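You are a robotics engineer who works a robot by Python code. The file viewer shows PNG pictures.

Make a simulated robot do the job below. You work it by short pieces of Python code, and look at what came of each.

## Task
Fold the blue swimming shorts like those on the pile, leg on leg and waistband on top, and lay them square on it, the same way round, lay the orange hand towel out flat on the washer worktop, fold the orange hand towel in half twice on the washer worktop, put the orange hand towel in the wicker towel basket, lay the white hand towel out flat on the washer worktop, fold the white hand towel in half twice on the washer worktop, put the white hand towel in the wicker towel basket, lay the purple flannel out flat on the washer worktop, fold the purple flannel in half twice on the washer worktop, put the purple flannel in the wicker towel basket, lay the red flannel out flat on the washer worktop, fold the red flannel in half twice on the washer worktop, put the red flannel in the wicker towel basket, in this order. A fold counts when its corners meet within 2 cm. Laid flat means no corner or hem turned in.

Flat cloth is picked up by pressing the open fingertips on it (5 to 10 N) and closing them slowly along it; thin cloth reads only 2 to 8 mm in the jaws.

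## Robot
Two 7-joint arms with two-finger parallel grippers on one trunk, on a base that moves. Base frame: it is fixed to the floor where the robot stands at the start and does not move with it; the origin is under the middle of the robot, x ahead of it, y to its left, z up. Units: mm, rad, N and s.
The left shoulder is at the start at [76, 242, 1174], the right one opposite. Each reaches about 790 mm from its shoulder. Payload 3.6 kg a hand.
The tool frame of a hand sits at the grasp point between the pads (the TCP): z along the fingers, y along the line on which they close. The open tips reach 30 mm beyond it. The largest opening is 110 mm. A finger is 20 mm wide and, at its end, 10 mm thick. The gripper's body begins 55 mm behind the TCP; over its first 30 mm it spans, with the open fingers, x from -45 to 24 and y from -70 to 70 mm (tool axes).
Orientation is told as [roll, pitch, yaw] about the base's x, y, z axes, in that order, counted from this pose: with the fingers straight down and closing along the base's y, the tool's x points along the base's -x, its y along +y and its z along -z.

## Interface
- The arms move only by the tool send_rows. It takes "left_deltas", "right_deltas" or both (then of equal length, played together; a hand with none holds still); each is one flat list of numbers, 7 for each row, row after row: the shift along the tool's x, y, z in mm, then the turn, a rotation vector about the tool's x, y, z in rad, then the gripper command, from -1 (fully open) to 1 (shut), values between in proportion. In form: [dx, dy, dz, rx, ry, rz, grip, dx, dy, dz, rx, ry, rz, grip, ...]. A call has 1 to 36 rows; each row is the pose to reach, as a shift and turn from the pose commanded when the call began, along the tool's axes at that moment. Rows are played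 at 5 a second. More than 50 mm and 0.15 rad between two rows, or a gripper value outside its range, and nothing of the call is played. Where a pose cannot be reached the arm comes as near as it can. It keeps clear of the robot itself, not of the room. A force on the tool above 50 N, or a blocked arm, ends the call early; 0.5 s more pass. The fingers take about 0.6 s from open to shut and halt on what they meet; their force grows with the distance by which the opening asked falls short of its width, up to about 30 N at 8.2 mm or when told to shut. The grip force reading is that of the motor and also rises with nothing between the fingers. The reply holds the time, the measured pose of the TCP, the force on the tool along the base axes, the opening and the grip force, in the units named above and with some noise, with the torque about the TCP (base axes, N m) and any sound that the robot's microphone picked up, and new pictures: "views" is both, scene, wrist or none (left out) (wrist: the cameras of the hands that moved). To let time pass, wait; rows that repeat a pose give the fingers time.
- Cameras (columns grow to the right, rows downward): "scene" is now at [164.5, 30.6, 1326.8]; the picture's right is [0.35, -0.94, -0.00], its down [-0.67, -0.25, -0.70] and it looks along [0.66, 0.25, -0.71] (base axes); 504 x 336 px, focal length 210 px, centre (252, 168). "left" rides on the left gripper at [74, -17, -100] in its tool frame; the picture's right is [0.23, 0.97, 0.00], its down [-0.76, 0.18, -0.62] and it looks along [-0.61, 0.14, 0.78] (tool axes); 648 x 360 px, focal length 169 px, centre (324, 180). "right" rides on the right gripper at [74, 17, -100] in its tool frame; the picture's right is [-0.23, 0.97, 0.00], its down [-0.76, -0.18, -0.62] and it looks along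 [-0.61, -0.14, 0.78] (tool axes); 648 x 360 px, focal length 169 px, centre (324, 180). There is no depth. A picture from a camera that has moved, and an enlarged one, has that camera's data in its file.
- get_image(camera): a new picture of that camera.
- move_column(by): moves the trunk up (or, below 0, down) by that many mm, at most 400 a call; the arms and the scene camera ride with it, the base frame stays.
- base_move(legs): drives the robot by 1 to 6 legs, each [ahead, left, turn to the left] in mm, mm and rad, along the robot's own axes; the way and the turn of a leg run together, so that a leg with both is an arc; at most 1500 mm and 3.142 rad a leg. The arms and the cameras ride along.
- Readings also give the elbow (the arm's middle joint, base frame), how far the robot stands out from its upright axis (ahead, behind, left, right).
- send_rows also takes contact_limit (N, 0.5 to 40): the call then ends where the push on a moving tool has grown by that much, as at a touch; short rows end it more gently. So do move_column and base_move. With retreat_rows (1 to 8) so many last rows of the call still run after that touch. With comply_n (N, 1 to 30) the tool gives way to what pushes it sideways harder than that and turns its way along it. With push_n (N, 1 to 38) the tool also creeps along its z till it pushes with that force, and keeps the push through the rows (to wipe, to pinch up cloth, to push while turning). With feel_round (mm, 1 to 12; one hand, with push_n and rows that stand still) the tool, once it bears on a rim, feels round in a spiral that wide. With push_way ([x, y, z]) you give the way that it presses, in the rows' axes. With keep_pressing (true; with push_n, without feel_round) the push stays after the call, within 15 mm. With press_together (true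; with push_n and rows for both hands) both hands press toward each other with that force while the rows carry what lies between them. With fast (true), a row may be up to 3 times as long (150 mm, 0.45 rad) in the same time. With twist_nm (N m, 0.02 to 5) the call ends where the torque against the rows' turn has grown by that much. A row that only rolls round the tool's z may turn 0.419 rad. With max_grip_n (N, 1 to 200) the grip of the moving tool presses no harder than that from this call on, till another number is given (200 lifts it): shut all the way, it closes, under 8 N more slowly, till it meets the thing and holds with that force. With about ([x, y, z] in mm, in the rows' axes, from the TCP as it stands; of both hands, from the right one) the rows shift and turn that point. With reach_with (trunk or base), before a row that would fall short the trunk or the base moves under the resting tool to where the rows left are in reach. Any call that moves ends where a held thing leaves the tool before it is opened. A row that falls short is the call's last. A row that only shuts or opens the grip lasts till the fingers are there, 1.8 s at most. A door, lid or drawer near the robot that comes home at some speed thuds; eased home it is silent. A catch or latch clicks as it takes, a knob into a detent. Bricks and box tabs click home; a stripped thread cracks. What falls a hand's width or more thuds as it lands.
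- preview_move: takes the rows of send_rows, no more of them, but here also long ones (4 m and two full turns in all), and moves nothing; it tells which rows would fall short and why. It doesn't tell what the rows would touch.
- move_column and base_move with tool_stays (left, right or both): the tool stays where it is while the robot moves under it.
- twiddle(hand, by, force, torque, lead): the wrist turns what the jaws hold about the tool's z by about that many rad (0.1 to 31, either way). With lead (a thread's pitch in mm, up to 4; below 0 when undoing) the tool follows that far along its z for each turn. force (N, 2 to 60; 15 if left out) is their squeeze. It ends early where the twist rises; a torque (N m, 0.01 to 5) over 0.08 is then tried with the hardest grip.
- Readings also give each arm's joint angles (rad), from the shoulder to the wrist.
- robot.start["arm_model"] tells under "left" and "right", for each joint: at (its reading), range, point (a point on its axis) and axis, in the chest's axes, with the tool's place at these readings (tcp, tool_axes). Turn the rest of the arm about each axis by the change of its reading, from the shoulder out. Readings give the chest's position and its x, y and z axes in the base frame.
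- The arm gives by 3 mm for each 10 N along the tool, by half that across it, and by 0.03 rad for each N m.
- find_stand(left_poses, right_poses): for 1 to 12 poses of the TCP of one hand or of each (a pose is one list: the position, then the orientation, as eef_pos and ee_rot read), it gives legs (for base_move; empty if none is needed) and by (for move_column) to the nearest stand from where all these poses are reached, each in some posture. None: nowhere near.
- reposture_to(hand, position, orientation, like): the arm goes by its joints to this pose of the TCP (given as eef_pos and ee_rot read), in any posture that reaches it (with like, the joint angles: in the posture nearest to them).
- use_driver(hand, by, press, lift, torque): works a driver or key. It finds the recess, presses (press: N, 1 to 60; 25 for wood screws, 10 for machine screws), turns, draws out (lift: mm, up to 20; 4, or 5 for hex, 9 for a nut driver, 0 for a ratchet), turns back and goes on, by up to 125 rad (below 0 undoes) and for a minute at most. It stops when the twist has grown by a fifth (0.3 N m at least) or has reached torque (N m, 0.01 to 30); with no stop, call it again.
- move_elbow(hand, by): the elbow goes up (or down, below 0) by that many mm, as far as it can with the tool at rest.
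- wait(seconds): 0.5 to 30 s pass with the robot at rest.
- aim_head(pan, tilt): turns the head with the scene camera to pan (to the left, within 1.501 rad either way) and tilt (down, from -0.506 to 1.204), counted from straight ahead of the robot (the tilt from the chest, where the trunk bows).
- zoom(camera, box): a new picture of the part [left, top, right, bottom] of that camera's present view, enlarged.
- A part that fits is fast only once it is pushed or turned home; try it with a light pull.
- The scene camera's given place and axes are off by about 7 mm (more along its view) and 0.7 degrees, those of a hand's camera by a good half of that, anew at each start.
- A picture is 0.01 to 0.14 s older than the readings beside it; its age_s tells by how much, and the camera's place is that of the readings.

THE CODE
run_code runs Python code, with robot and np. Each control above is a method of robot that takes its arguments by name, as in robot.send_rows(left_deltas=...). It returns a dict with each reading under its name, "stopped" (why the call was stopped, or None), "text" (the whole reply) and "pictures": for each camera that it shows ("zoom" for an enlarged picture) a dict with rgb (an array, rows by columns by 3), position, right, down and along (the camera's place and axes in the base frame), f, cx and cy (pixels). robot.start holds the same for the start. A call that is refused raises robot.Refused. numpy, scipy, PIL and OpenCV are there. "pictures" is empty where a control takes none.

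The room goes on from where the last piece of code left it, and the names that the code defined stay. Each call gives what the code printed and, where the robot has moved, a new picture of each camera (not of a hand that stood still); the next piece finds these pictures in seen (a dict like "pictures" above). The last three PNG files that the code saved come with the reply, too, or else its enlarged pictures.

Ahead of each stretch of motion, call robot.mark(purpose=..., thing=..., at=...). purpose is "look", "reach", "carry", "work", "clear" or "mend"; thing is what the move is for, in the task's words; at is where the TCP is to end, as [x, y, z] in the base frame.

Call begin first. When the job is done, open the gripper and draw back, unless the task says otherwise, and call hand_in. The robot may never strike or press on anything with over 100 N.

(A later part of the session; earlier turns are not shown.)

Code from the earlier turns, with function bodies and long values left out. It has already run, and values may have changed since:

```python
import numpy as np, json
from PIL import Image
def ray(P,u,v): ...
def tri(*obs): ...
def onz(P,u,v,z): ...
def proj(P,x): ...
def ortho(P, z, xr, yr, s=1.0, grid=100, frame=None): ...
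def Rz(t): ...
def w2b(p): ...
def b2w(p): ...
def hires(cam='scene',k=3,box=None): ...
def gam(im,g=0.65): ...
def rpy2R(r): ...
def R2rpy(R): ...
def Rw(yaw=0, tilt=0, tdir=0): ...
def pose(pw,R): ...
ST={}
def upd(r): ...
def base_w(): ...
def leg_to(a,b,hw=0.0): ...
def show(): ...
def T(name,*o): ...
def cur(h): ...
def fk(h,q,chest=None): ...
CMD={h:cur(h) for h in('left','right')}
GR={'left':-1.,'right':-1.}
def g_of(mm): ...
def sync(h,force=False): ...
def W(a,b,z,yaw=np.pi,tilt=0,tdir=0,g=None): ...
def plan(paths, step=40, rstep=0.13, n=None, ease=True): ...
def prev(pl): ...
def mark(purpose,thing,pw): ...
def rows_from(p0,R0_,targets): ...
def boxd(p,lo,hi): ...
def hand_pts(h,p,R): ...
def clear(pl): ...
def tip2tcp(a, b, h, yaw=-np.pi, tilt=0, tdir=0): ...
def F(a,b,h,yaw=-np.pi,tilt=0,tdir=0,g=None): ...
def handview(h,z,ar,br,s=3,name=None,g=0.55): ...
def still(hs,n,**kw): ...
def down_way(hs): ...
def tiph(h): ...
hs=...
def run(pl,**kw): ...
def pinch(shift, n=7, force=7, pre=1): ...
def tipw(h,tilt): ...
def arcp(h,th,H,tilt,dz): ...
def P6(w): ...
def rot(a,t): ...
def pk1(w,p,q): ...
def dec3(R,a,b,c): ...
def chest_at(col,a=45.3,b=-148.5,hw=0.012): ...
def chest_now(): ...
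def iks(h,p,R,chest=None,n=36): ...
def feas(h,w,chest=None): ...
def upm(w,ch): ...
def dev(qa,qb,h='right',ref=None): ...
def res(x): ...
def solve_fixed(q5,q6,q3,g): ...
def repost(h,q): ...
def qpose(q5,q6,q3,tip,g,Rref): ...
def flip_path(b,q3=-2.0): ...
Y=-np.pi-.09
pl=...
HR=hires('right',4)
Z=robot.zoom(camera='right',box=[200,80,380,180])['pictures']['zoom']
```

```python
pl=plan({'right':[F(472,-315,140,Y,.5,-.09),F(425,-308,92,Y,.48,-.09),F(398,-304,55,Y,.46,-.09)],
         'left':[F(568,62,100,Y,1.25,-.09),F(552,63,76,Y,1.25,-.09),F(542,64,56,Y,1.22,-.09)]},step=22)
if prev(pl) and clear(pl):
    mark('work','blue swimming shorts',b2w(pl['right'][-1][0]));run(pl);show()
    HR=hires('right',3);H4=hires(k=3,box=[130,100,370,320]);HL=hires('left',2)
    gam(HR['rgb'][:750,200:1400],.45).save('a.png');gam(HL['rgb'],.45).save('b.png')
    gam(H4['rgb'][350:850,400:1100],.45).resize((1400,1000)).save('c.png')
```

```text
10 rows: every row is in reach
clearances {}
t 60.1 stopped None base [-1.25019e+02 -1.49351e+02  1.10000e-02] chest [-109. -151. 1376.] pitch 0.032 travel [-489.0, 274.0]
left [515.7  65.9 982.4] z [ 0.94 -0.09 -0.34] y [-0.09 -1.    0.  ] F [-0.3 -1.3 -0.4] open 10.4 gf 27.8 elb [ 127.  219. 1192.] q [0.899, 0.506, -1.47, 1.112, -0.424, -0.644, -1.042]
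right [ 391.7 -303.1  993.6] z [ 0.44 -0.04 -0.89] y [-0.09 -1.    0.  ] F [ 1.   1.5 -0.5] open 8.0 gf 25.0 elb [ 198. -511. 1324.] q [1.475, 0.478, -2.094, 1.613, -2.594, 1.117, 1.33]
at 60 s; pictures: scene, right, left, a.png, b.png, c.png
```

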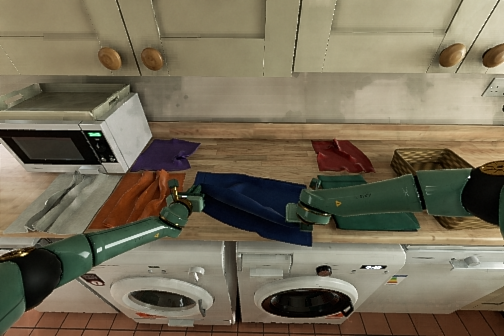

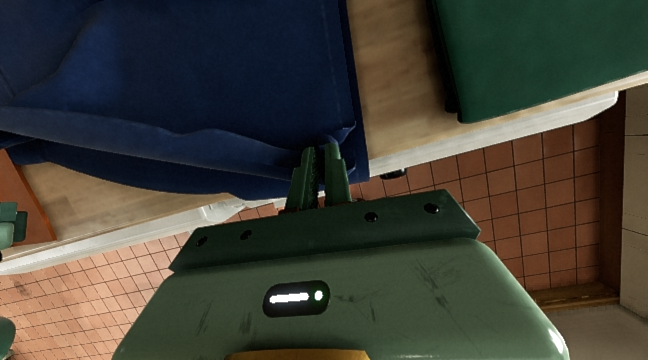

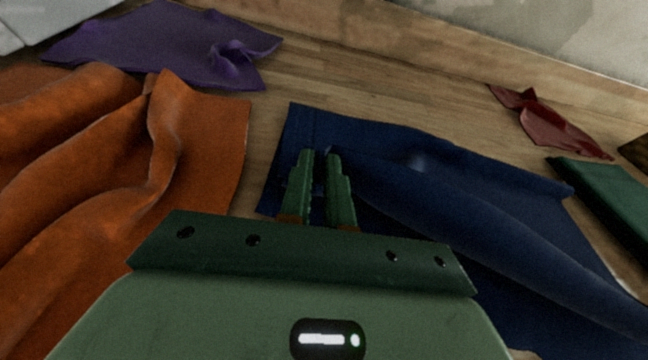

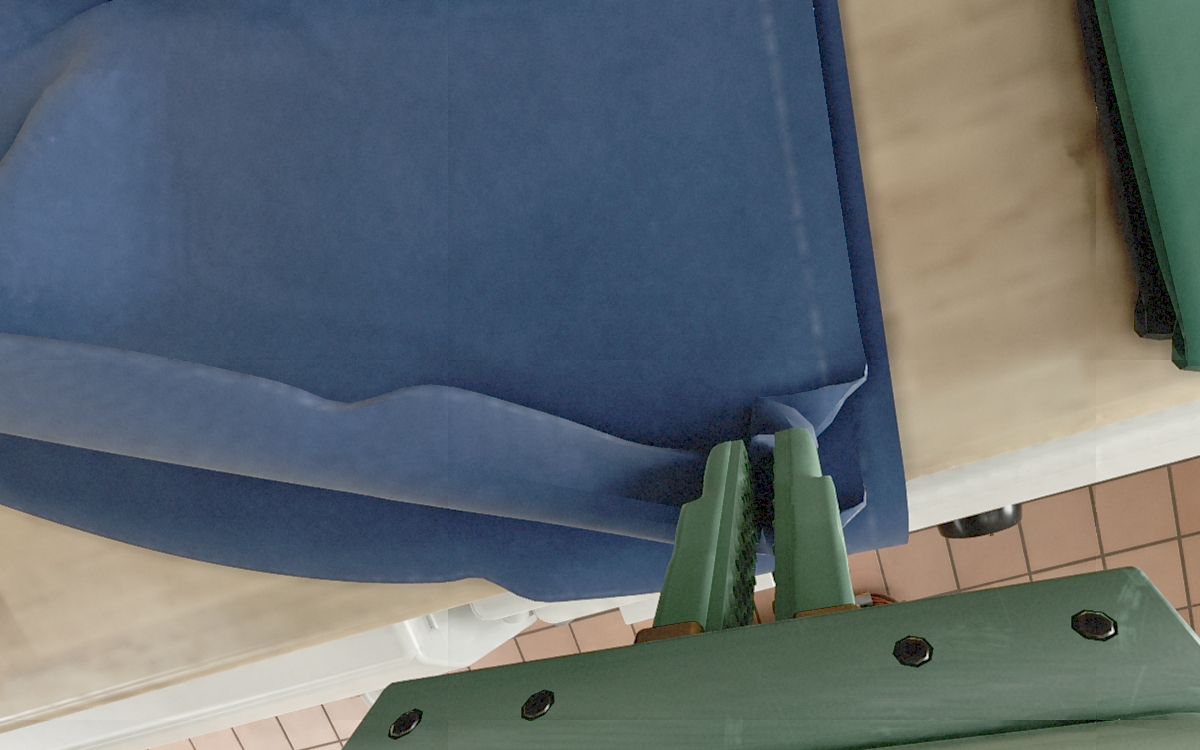

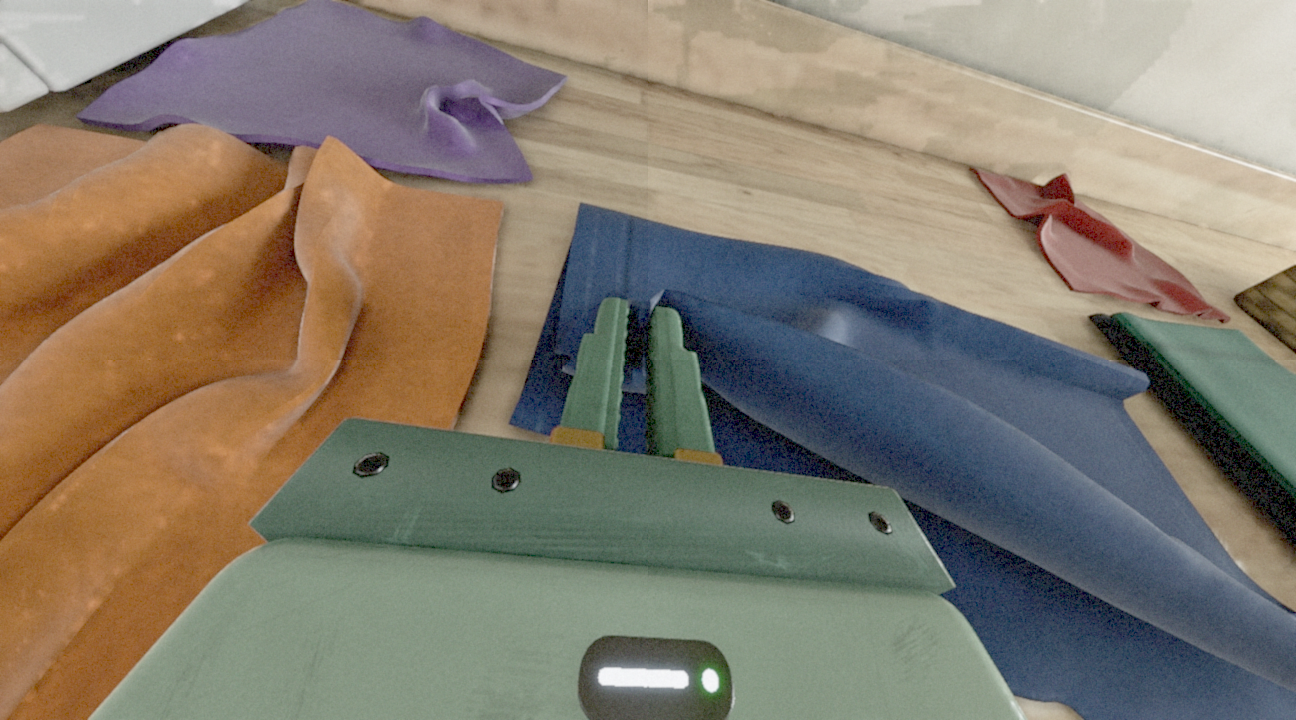

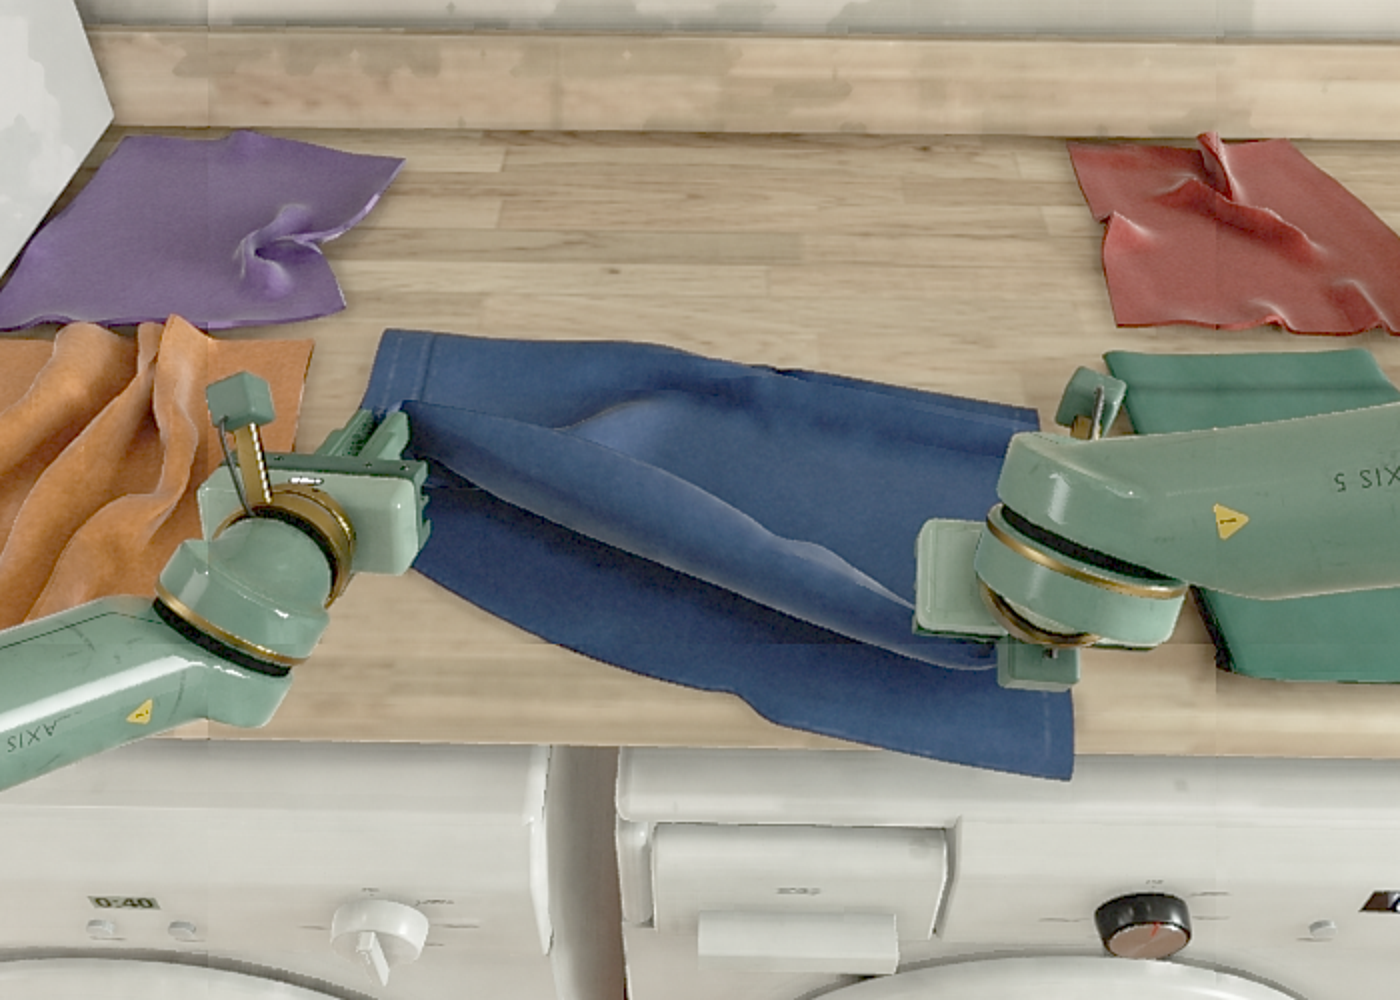

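```python
def hold_open(hs_,o,n=3):
    return {h:[(CMD[h][0],CMD[h][1],GR[h]+(g_of(o)-GR[h])*(i+1)/n) for i in range(n)] for h in hs_}
def cat(*pls):
    return {h:sum([p[h] for p in pls],[]) for h in pls[0]}
def plan_after(pl0,paths,**kw):
    global CMD,GR
    c,g=dict(CMD),dict(GR)
    for h,v in pl0.items(): CMD[h]=v[-1][:2];GR[h]=v[-1][2]
    try: p=plan(paths,**kw)
    finally: CMD.update(c);GR.update(g)
    return cat(pl0,p)
p0_=plan({'right':[F(396,-309,42,Y,.46,-.09)],'left':[F(540,62,48,Y,1.2,-.09)]},n=2)
p1=dict((h,p0_[h]+[(p0_[h][-1][0],p0_[h][-1][1],g_of(o)) for o in(25,50,50)]) for h in hs)
pl=plan_after(p1,{'right':[F(372,-312,70,Y,.42,-.09),F(385,-350,150,Y,.3,-.09)],'left':[F(505,66,75,Y,1.1,-.09),F(500,110,150,Y,.7,-.09)]},step=30)
if prev(pl) and clear(pl):
    mark('clear','blue swimming shorts',b2w(pl['right'][-1][0]));run(pl);show()
    HR=hires('right',3);H4=hires(k=3,box=[130,100,370,320]);HL=hires('left',2)
    gam(HR['rgb'][:750,100:1400],.45).save('a.png');gam(HL['rgb'],.45).save('b.png')
    gam(H4['rgb'][350:850,400:1100],.45).resize((1400,1000)).save('c.png')
```

```text
12 rows: every row is in reach
clearances {}
t 68.6 stopped None base [-1.25019e+02 -1.49351e+02  1.10000e-02] chest [-110. -151. 1376.] pitch 0.032 travel [-489.0, 274.0]
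left [ 486.1  110.4 1085.8] z [ 0.64 -0.06 -0.76] y [-0.09 -1.    0.  ] F [-0.1 -0.2 -0.1] open 50.5 gf 0.1 elb [ 145.  289. 1325.] q [1.417, 0.763, -1.754, 1.499, 1.075, -0.89, -1.897]
right [ 383.1 -350.1 1088.9] z [ 0.3  -0.03 -0.95] y [-0.09 -1.    0.  ] F [-0.1  0.1  0. ] open 49.8 gf 0.0 elb [ 176. -560. 1395.] q [1.733, 0.656, -2.091, 1.752, -2.197, 1.197, 0.988]
at 69 s; pictures: scene, right, left, a.png, b.png, c.png
```

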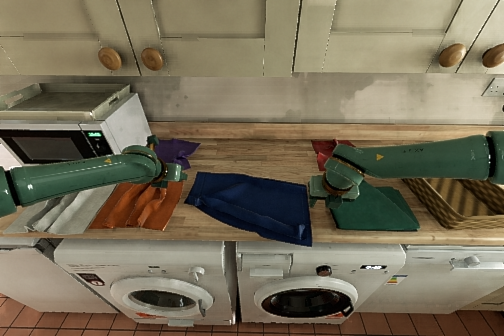

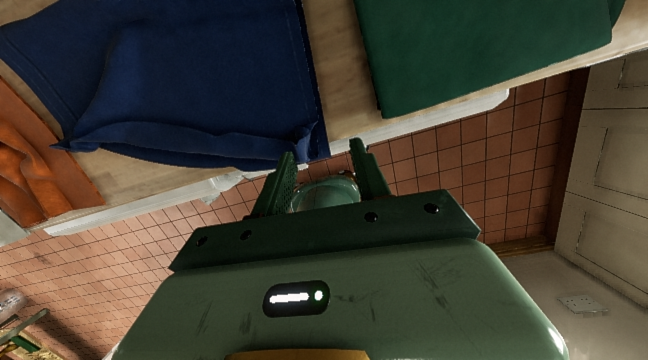

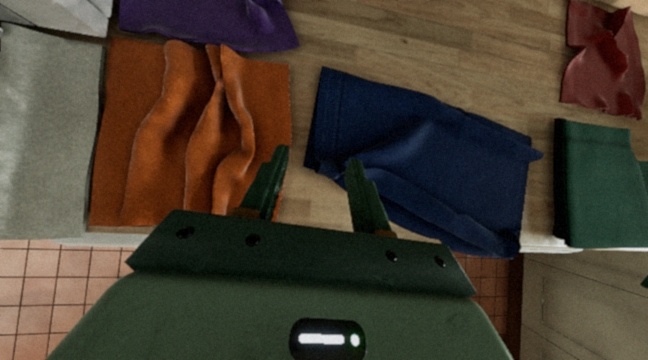

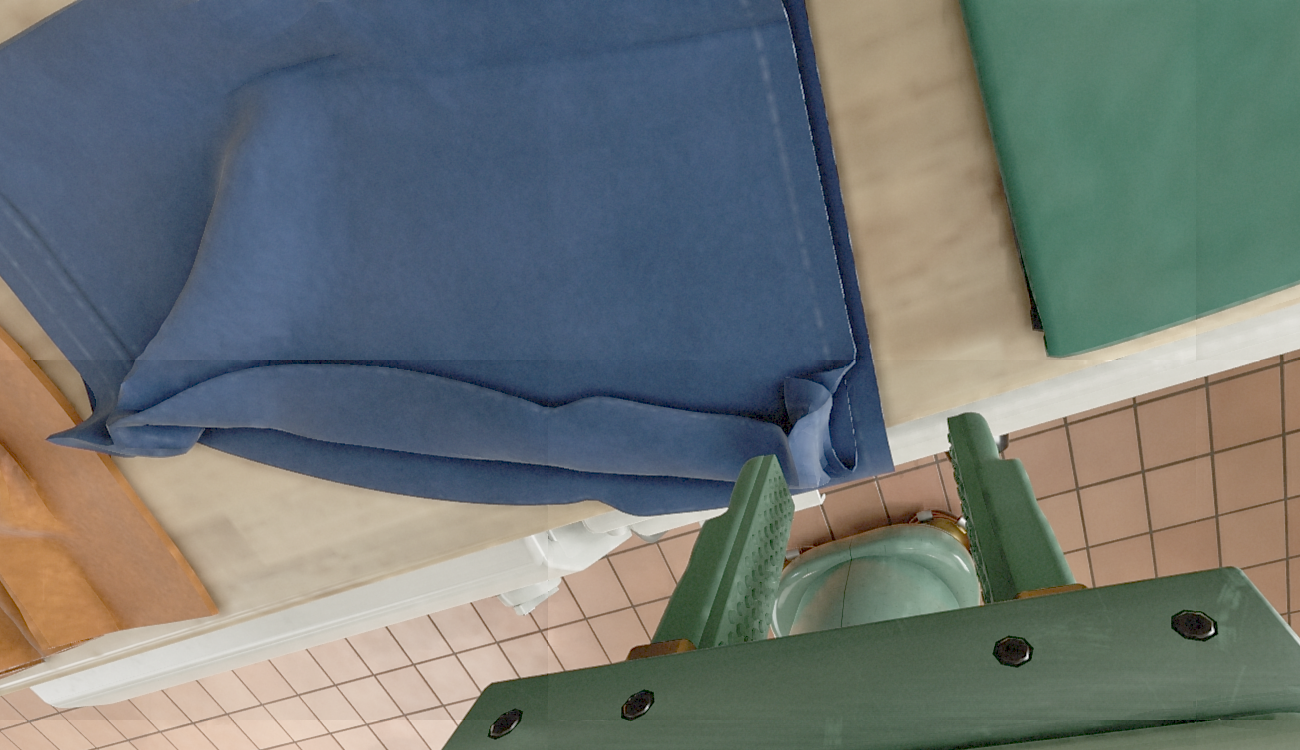

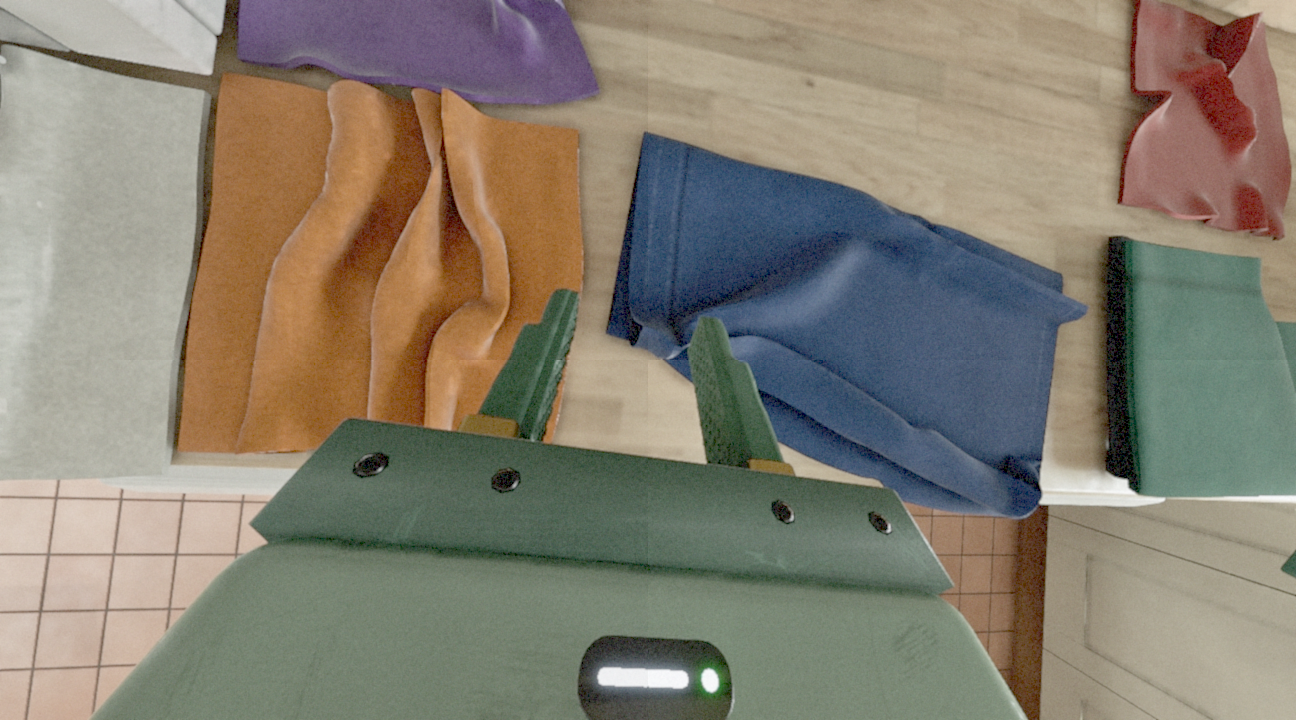

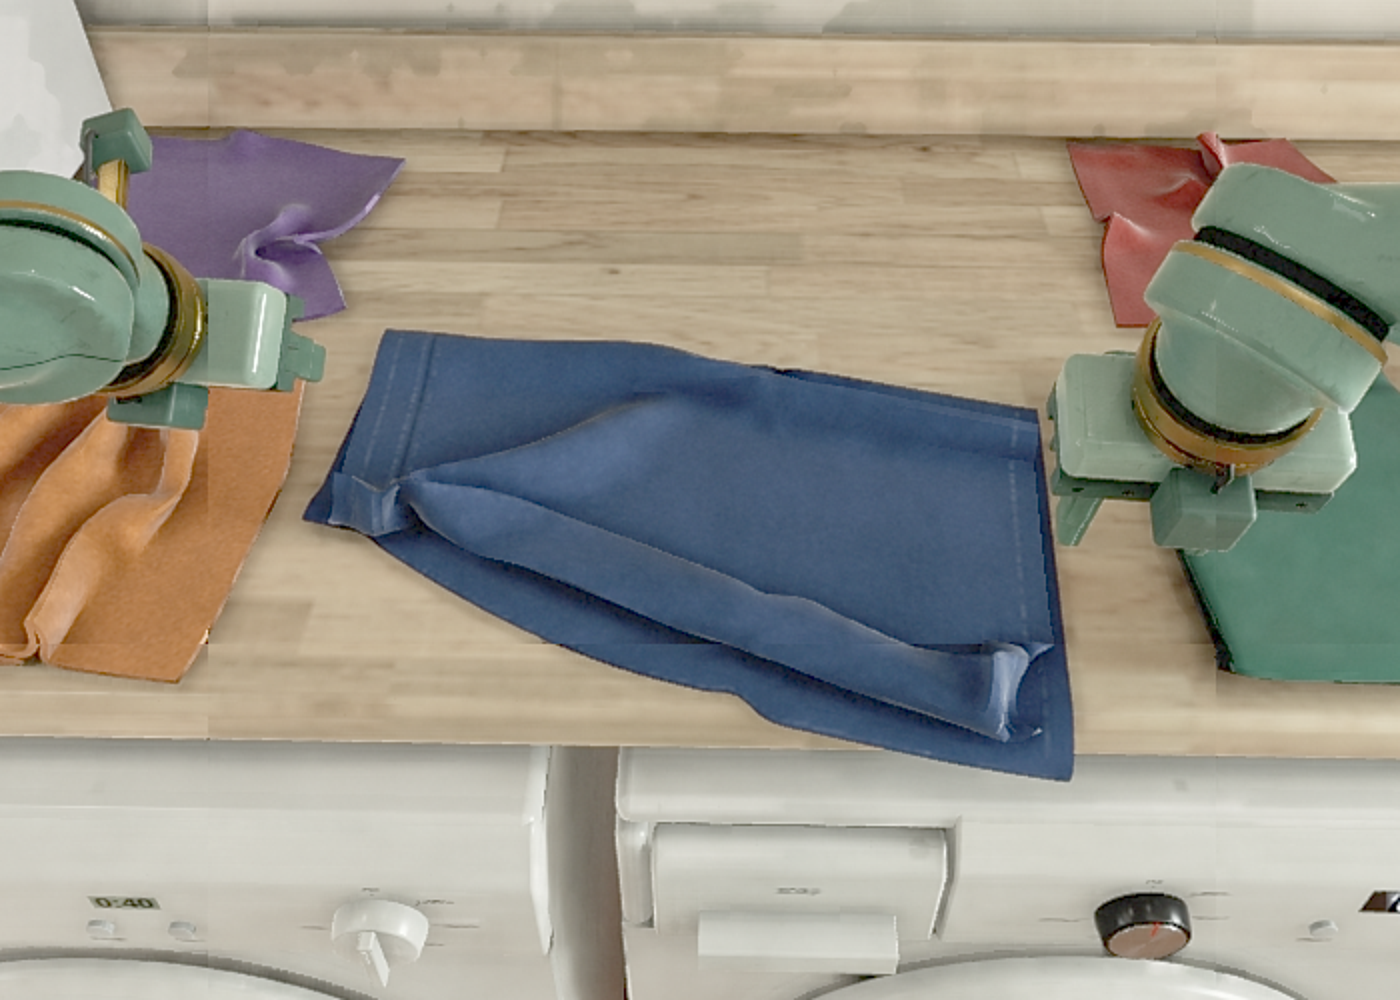

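```python
def zm(cam,box,name,g=.45,k=2):
    Z=robot.zoom(camera=cam,box=box)['pictures']['zoom'];im=gam(Z['rgb'],g);im.resize((int(im.width*k),int(im.height*k)),Image.BICUBIC).save(name)
    Q=dict(Z)
    for x in('f','cx','cy'): Q[x]=Z[x]*k
    return Q
ZA=zm('right',[220,80,364,160+20],'a.png');ZB=zm('left',[400,100,580,260],'b.png');ZC_=zm('scene',[180,165,320,250],'c.png',k=2.6)
```

```text
at 69 s; pictures: a.png, b.png, c.png
```

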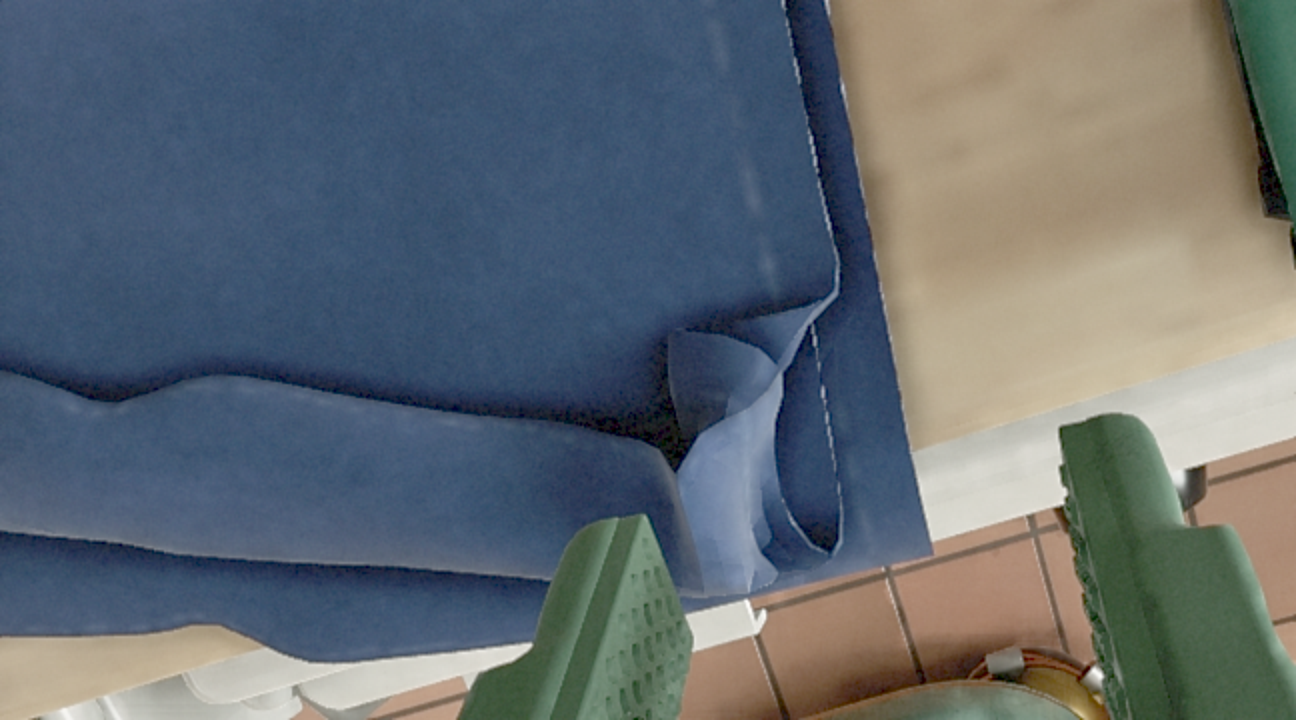

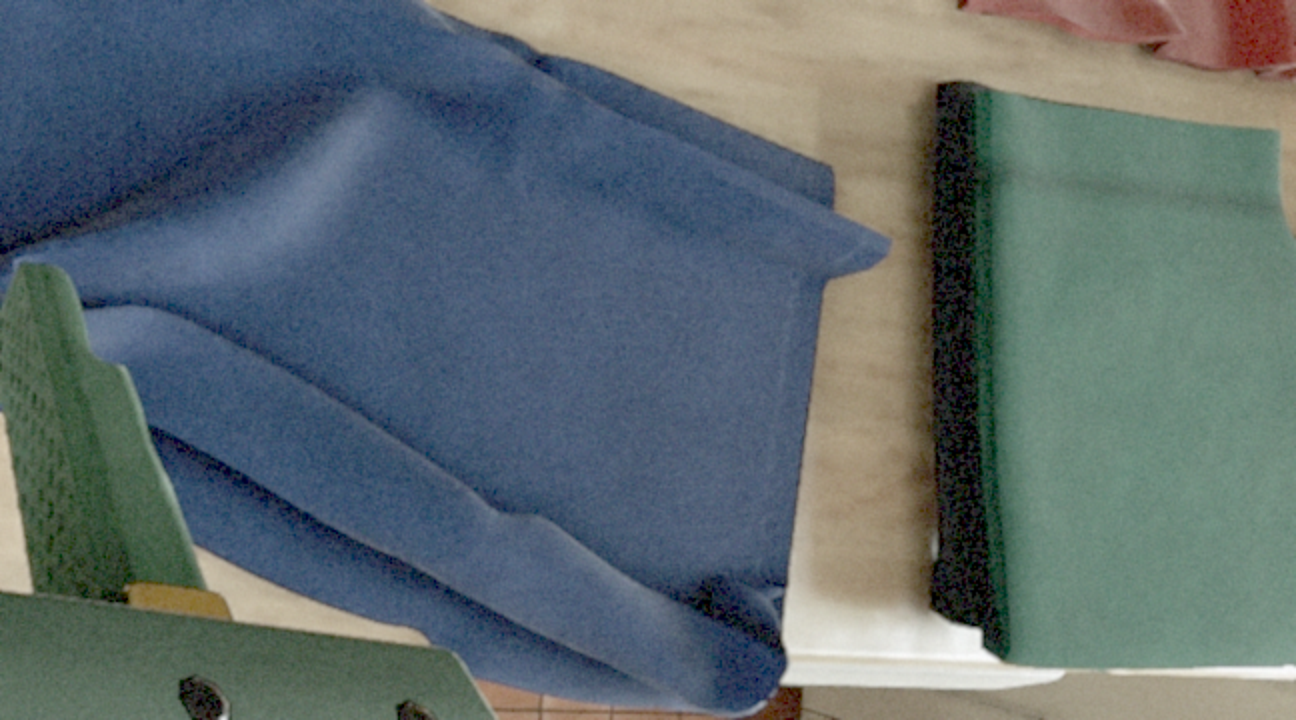

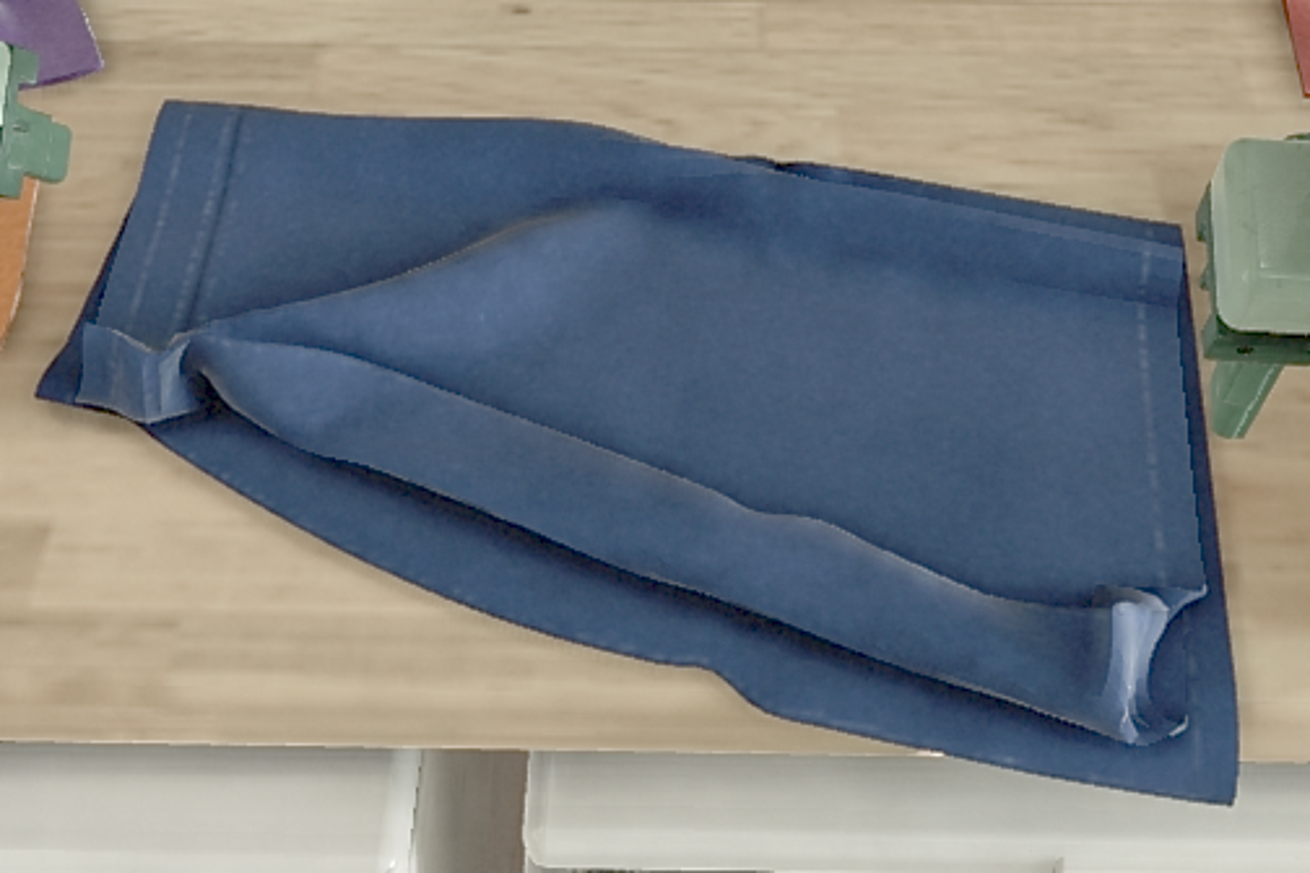

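```python
T('hem tip',(ZA,838,290),(ZC_,1205,590),(ZB,782,590))
T('hem crease',(ZA,835,553),(ZC_,1187,722))
T('loop far end',(ZA,680,332),(ZC_,1098,588))
T('loop crest',(ZA,745,345),(ZC_,1140,600))
T('flap notch',(ZA,110,402),(ZC_,765,515),(ZB,500,513))
T('low notch',(ZA,215,626),(ZC_,710,665))
T('low hem corner',(ZA,932,553),(ZC_,1233,803))
T('arch top',(ZC_,1180,255),(ZB,888,248))
T('arch foot',(ZC_,1177,305),(ZB,825,280))
T('low inner',(ZC_,1183,226),(ZB,833,168))
T('wb fold',(ZC_,165,101),(HL,645,132))
T('low wb corner',(ZC_,35,397),(HL,608,333))
ZA2=zm('right',[20,90,164,170],'a.png');ZB2=zm('left',[290,130,398,190],'b.png');ZC2=zm('scene',[180,185,222,213],'c.png',k=2)
```

```text
hem tip [ 421. -339.  921.] [1.8 5.5 5.8]
hem crease [ 366. -323.  931.] [1.1 1.1]
loop far end [ 424. -303.  924.] [2.4 2.4]
loop crest [ 417. -316.  927.] [2.3 2.3]
flap notch [ 448. -175.  932.] [0.9 4.6 4.5]
low notch [ 393. -160.  919.] [2.6 2.6]
low hem corner [ 353. -341.  901.] [1.2 1.2]
arch top [ 578. -356.  940.] [3.3 3.3]
arch foot [ 566. -355.  920.] [4.2 4.2]
low inner [ 623. -370.  911.] [3.6 3.6]
wb fold [686. 101. 925.] [5.2 5.2]
low wb corner [509. 118. 925.] [4.3 4.3]
at 69 s; pictures: a.png, b.png, c.png
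```

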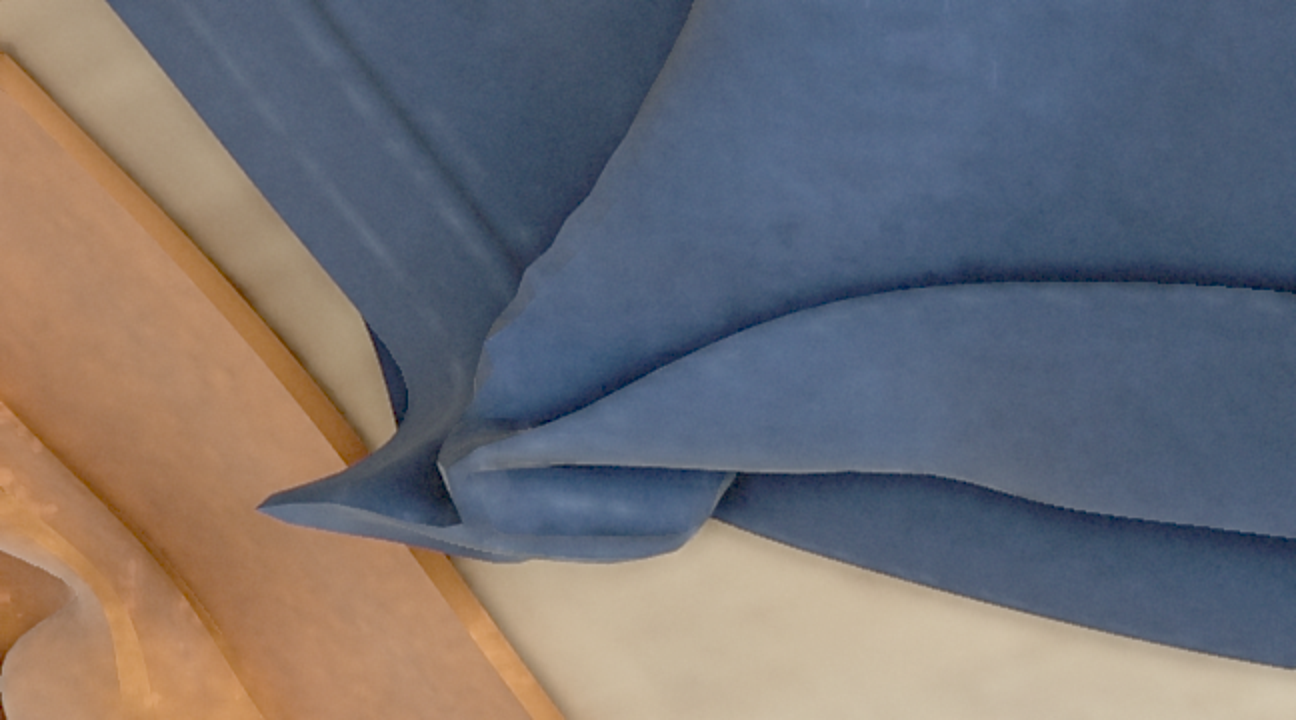

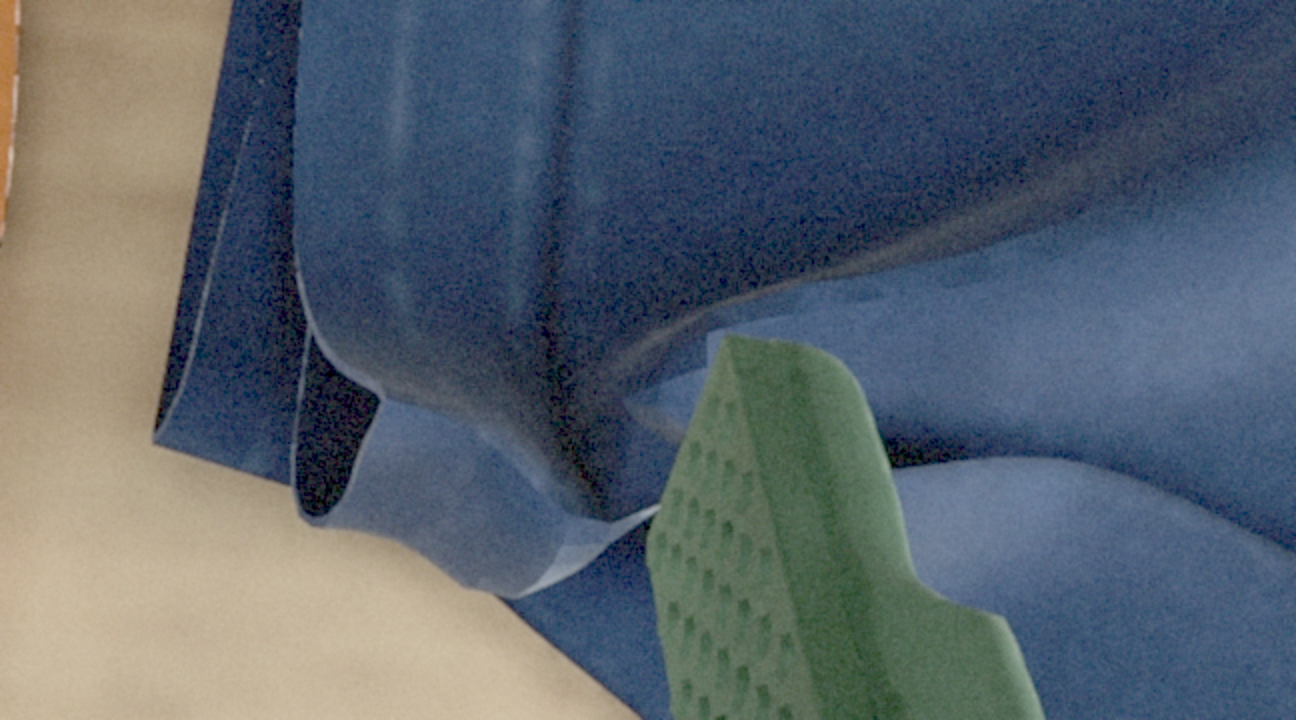

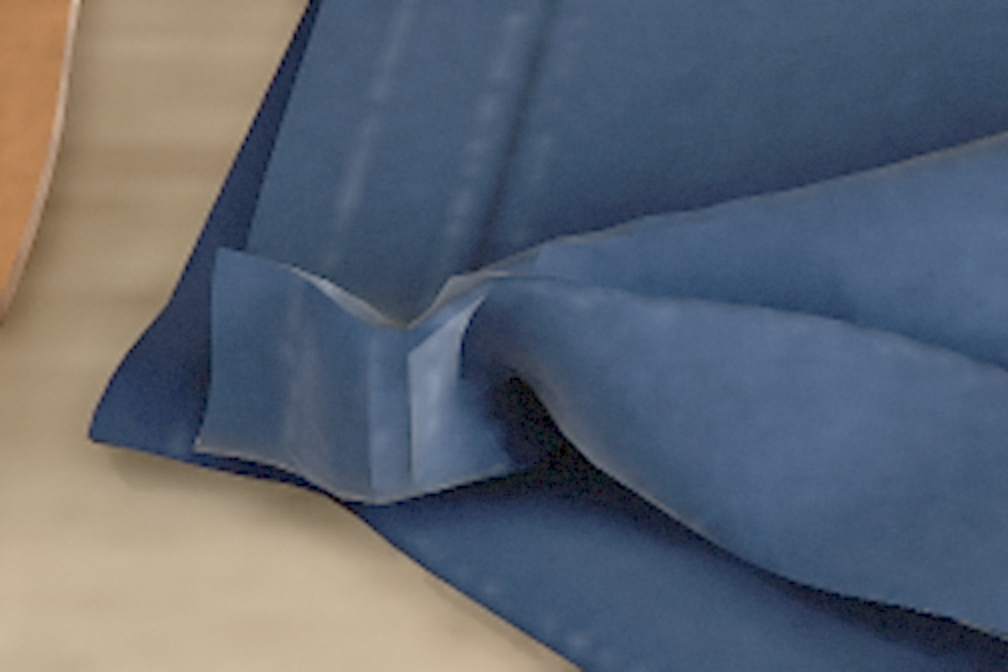

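```python
T('wb top corner',(ZB2,380,400),(ZC2,217,248),(ZA2,258,508))
T('wb top loop',(ZB2,610,520),(ZC2,405,325))
T('wb U',(ZB2,315,525),(ZC2,197,450))
H5=hires(k=3,box=[130,100,370,320]);HL5=hires('left',3);HR5=hires('right',3)
gam(ortho(HR5,928,(320,640),(-400,150),2,frame=w2b,grid=50),.45).save('a.png')
gam(ortho(HL5,928,(320,720),(-400,150),2,frame=w2b,grid=50),.45).save('b.png')
def bestq(h,w,chest=None,sw=0.2,sg=-1):
    r=[e for e in iks(h,w2b(w['p']),Rw(w['yaw'],w['tilt'],w['tdir']),chest) if np.sign(e[1][5])==sg and e[1][1]<1.57]
    return max(r,key=lambda e:min(e[2],.5)-.3*abs(e[0]-sw))[1]
wq=W(335,-290,1130,-np.pi-.28,0.0,0)
q=bestq('right',wq);q0=np.array(ST['right_joint angles']);print(q.round(2),q0)
path=[fk('right',q0+(q-q0)*s)[:2]+(1,) for s in np.linspace(0,1,15)]
print(np.array([b2w(p[0]) for p in path]).round()[::2]);clear({'right':path})
```

```text
wb top corner [515.  92. 960.] [5.9 5.4 1. ]
wb top loop [502.  61. 958.] [5.3 5.3]
wb U [499.  97. 934.] [4.7 4.7]
[ 1.62  0.58 -1.77  1.71  2.06 -1.65 -1.22] [ 1.733  0.656 -2.091  1.752 -2.197  1.197  0.988]
[[ 382. -351. 1089.]
 [ 352. -250. 1110.]
 [ 363. -178. 1173.]
 [ 414. -161. 1229.]
 [ 466. -192. 1238.]
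 [ 476. -240. 1198.]
 [ 425. -276. 1148.]
 [ 334. -290. 1131.]]
clearances {}
at 69 s; pictures: a.png, b.png
```

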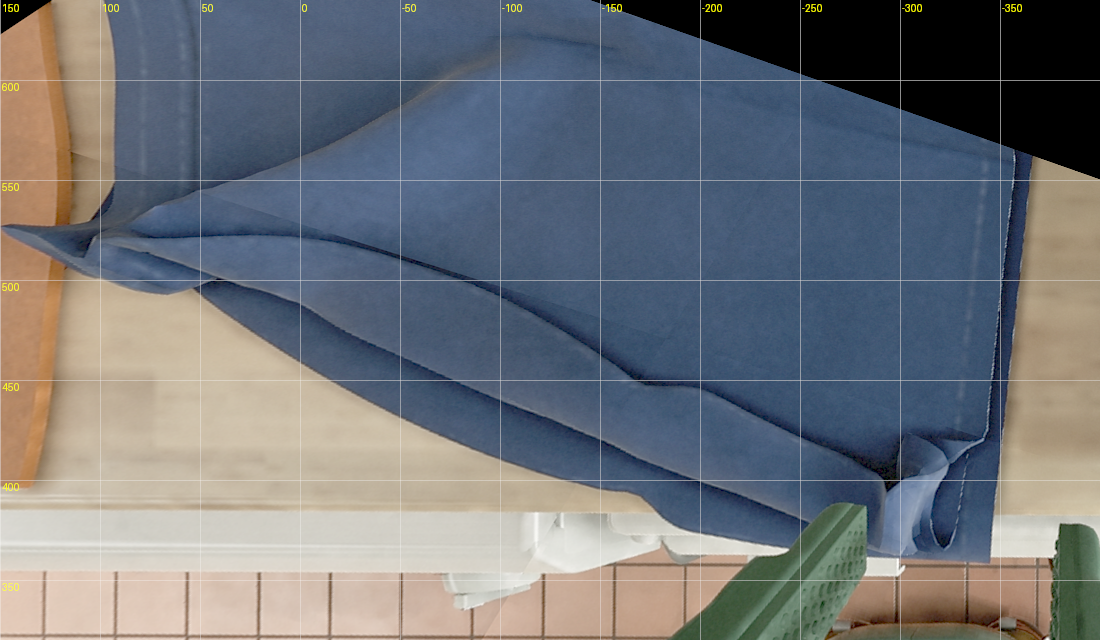

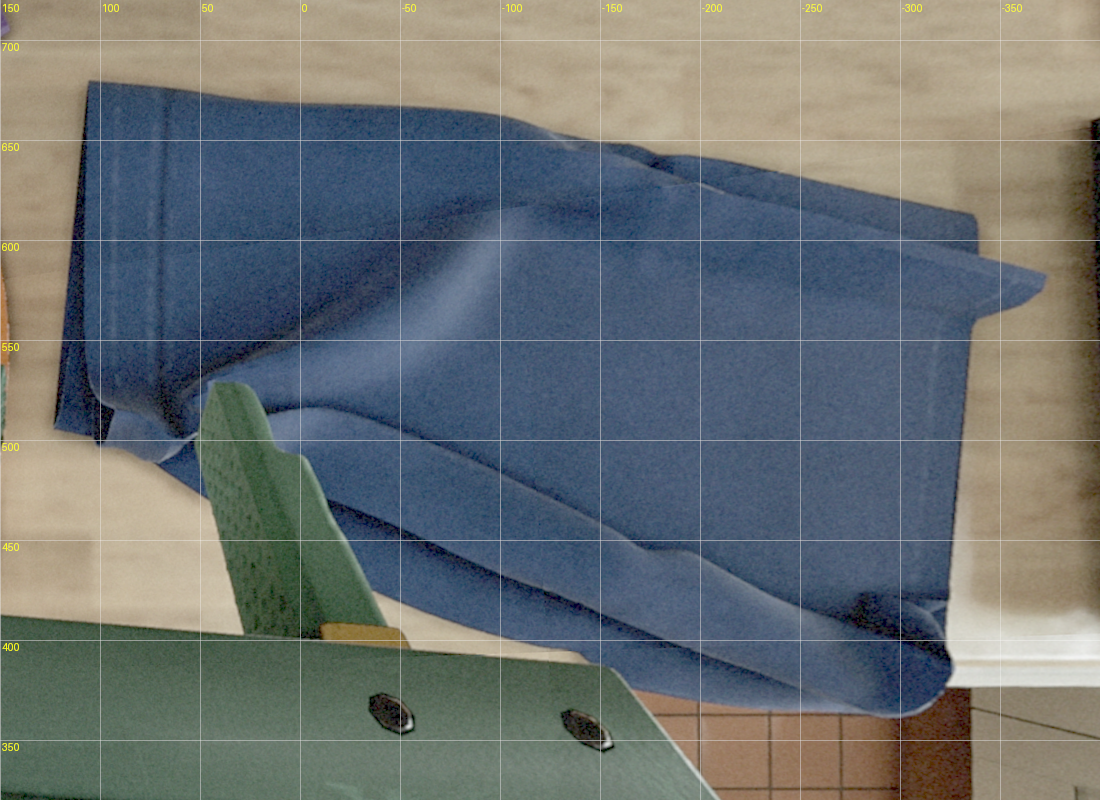

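```python
wq=W(340,-200,1130,-3*np.pi/2-.28,0.0,0)
q=bestq('right',wq);print(q.round(2))
path=[fk('right',q0+(q-q0)*s)[:2]+(1,) for s in np.linspace(0,1,15)]
print(np.array([b2w(p[0]) for p in path]).round()[::2]);clear({'right':path,'left':[CMD['left']+(1,)]*15})
mark('mend','blue swimming shorts',wq['p'])
try:
    r=repost('right',q);show()
except robot.Refused as e: print(e)
```

```text
[ 1.6   0.31 -1.74  1.54  2.08 -1.68  0.45]
[[ 382. -351. 1089.]
 [ 355. -238. 1110.]
 [ 368. -153. 1173.]
 [ 418. -121. 1231.]
 [ 471. -137. 1240.]
 [ 482. -170. 1199.]
 [ 431. -194. 1148.]
 [ 340. -200. 1131.]]
clearances {}
t 73.6 stopped None base [-1.25019e+02 -1.49351e+02  1.10000e-02] chest [-110. -151. 1376.] pitch 0.032 travel [-489.0, 274.0]
left [ 486.1  110.4 1085.7] z [ 0.64 -0.06 -0.76] y [-0.09 -1.    0.  ] F [0. 0. 0.] open 50.5 gf 0.0 elb [ 147.  287. 1329.] q [1.438, 0.759, -1.789, 1.499, 1.077, -0.874, -1.883]
right [ 339.2 -200.4 1129.8] z [-0.  0. -1.] y [-0.96  0.27  0.  ] F [ 0.2 -0.2  0. ] open 49.8 gf 0.2 elb [ 218. -459. 1371.] q [1.604, 0.316, -1.749, 1.543, 2.086, -1.667, 0.445]
at 74 s; pictures: scene, right
```

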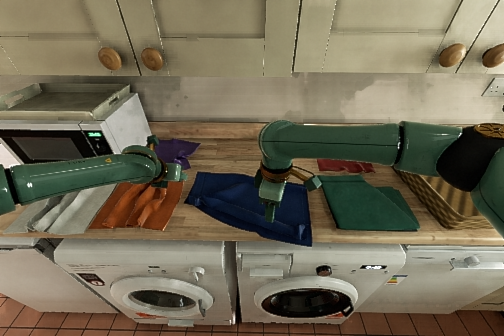

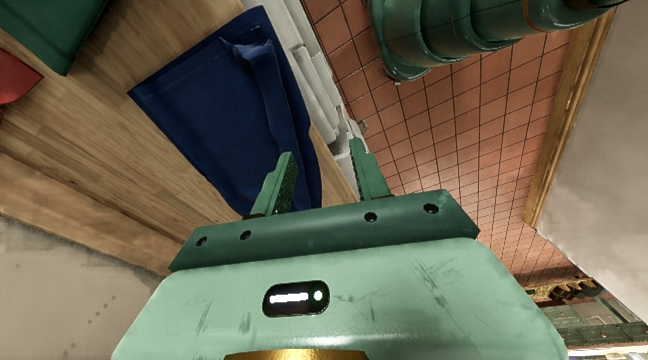

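```python
mark('mend','blue swimming shorts',[510,82,1010])
r=upd(robot.base_move(legs=[leg_to(45,-149,0.0)],tool_stays='left'));show()
for h in hs: sync(h,True)
r=upd(robot.aim_head(pan=0,tilt=0.98))
YL=-np.pi/2;YR=-3*np.pi/2
pl=plan({'left':[F(508,84,75,YL-.09,0,0,g=60)],'right':[F(490,-120,90,YR-.3,0.25,np.pi-.3,g=60)]})
if prev(pl) and clear(pl):
    run(pl);show()
    HL=hires('left',2);HR=hires('right',2);H5=hires(k=2)
    gam(HL['rgb'],.45).save('a.png');gam(HR['rgb'],.45).save('b.png');gam(H5['rgb'],.45).save('c.png')
```

```text
t 77.7 stopped None base [ 5.36000e+01 -1.52431e+02 -1.00000e-03] chest [  63. -151. 1376.] pitch 0.032 travel [-489.0, 274.0]
left [ 488.8  110.4 1086. ] z [ 0.64 -0.06 -0.76] y [-0.09 -1.    0.  ] F [ 0.2 -0.1 -0.1] open 50.5 gf 0.1 elb [ 232.  361. 1326.] q [1.323, 1.134, -1.791, 2.222, 0.784, -1.199, -1.435]
right [ 511.5 -205.5 1130.1] z [-0.  0. -1.] y [-0.96  0.29  0.  ] F [0.  0.1 0.1] open 49.8 gf 0.0 elb [ 387. -462. 1371.] q [1.606, 0.316, -1.749, 1.541, 2.086, -1.667, 0.445]
15 rows: every row is in reach
clearances {}
t 82.2 stopped None base [ 5.34740e+01 -1.52496e+02 -1.00000e-03] chest [  63. -151. 1376.] pitch 0.032 travel [-489.0, 274.0]
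left [ 507.7   84.  1012.9] z [ 0. -0. -1.] y [ 1.   -0.09  0.  ] F [-0.3 -0.3 -0.1] open 59.5 gf 0.1 elb [ 315.  282. 1291.] q [1.262, 0.754, -1.634, 1.611, 1.749, -1.531, -0.305]
right [ 489.4 -120.  1028.8] z [-0.23  0.07 -0.97] y [-0.93  0.28  0.24] F [ 0.2 -0.2  0.2] open 58.9 gf 0.1 elb [ 382. -368. 1291.] q [1.344, 0.01, -1.724, 1.075, 2.149, -1.635, 0.264]
at 82 s; pictures: scene, right, left, a.png, b.png, c.png
```

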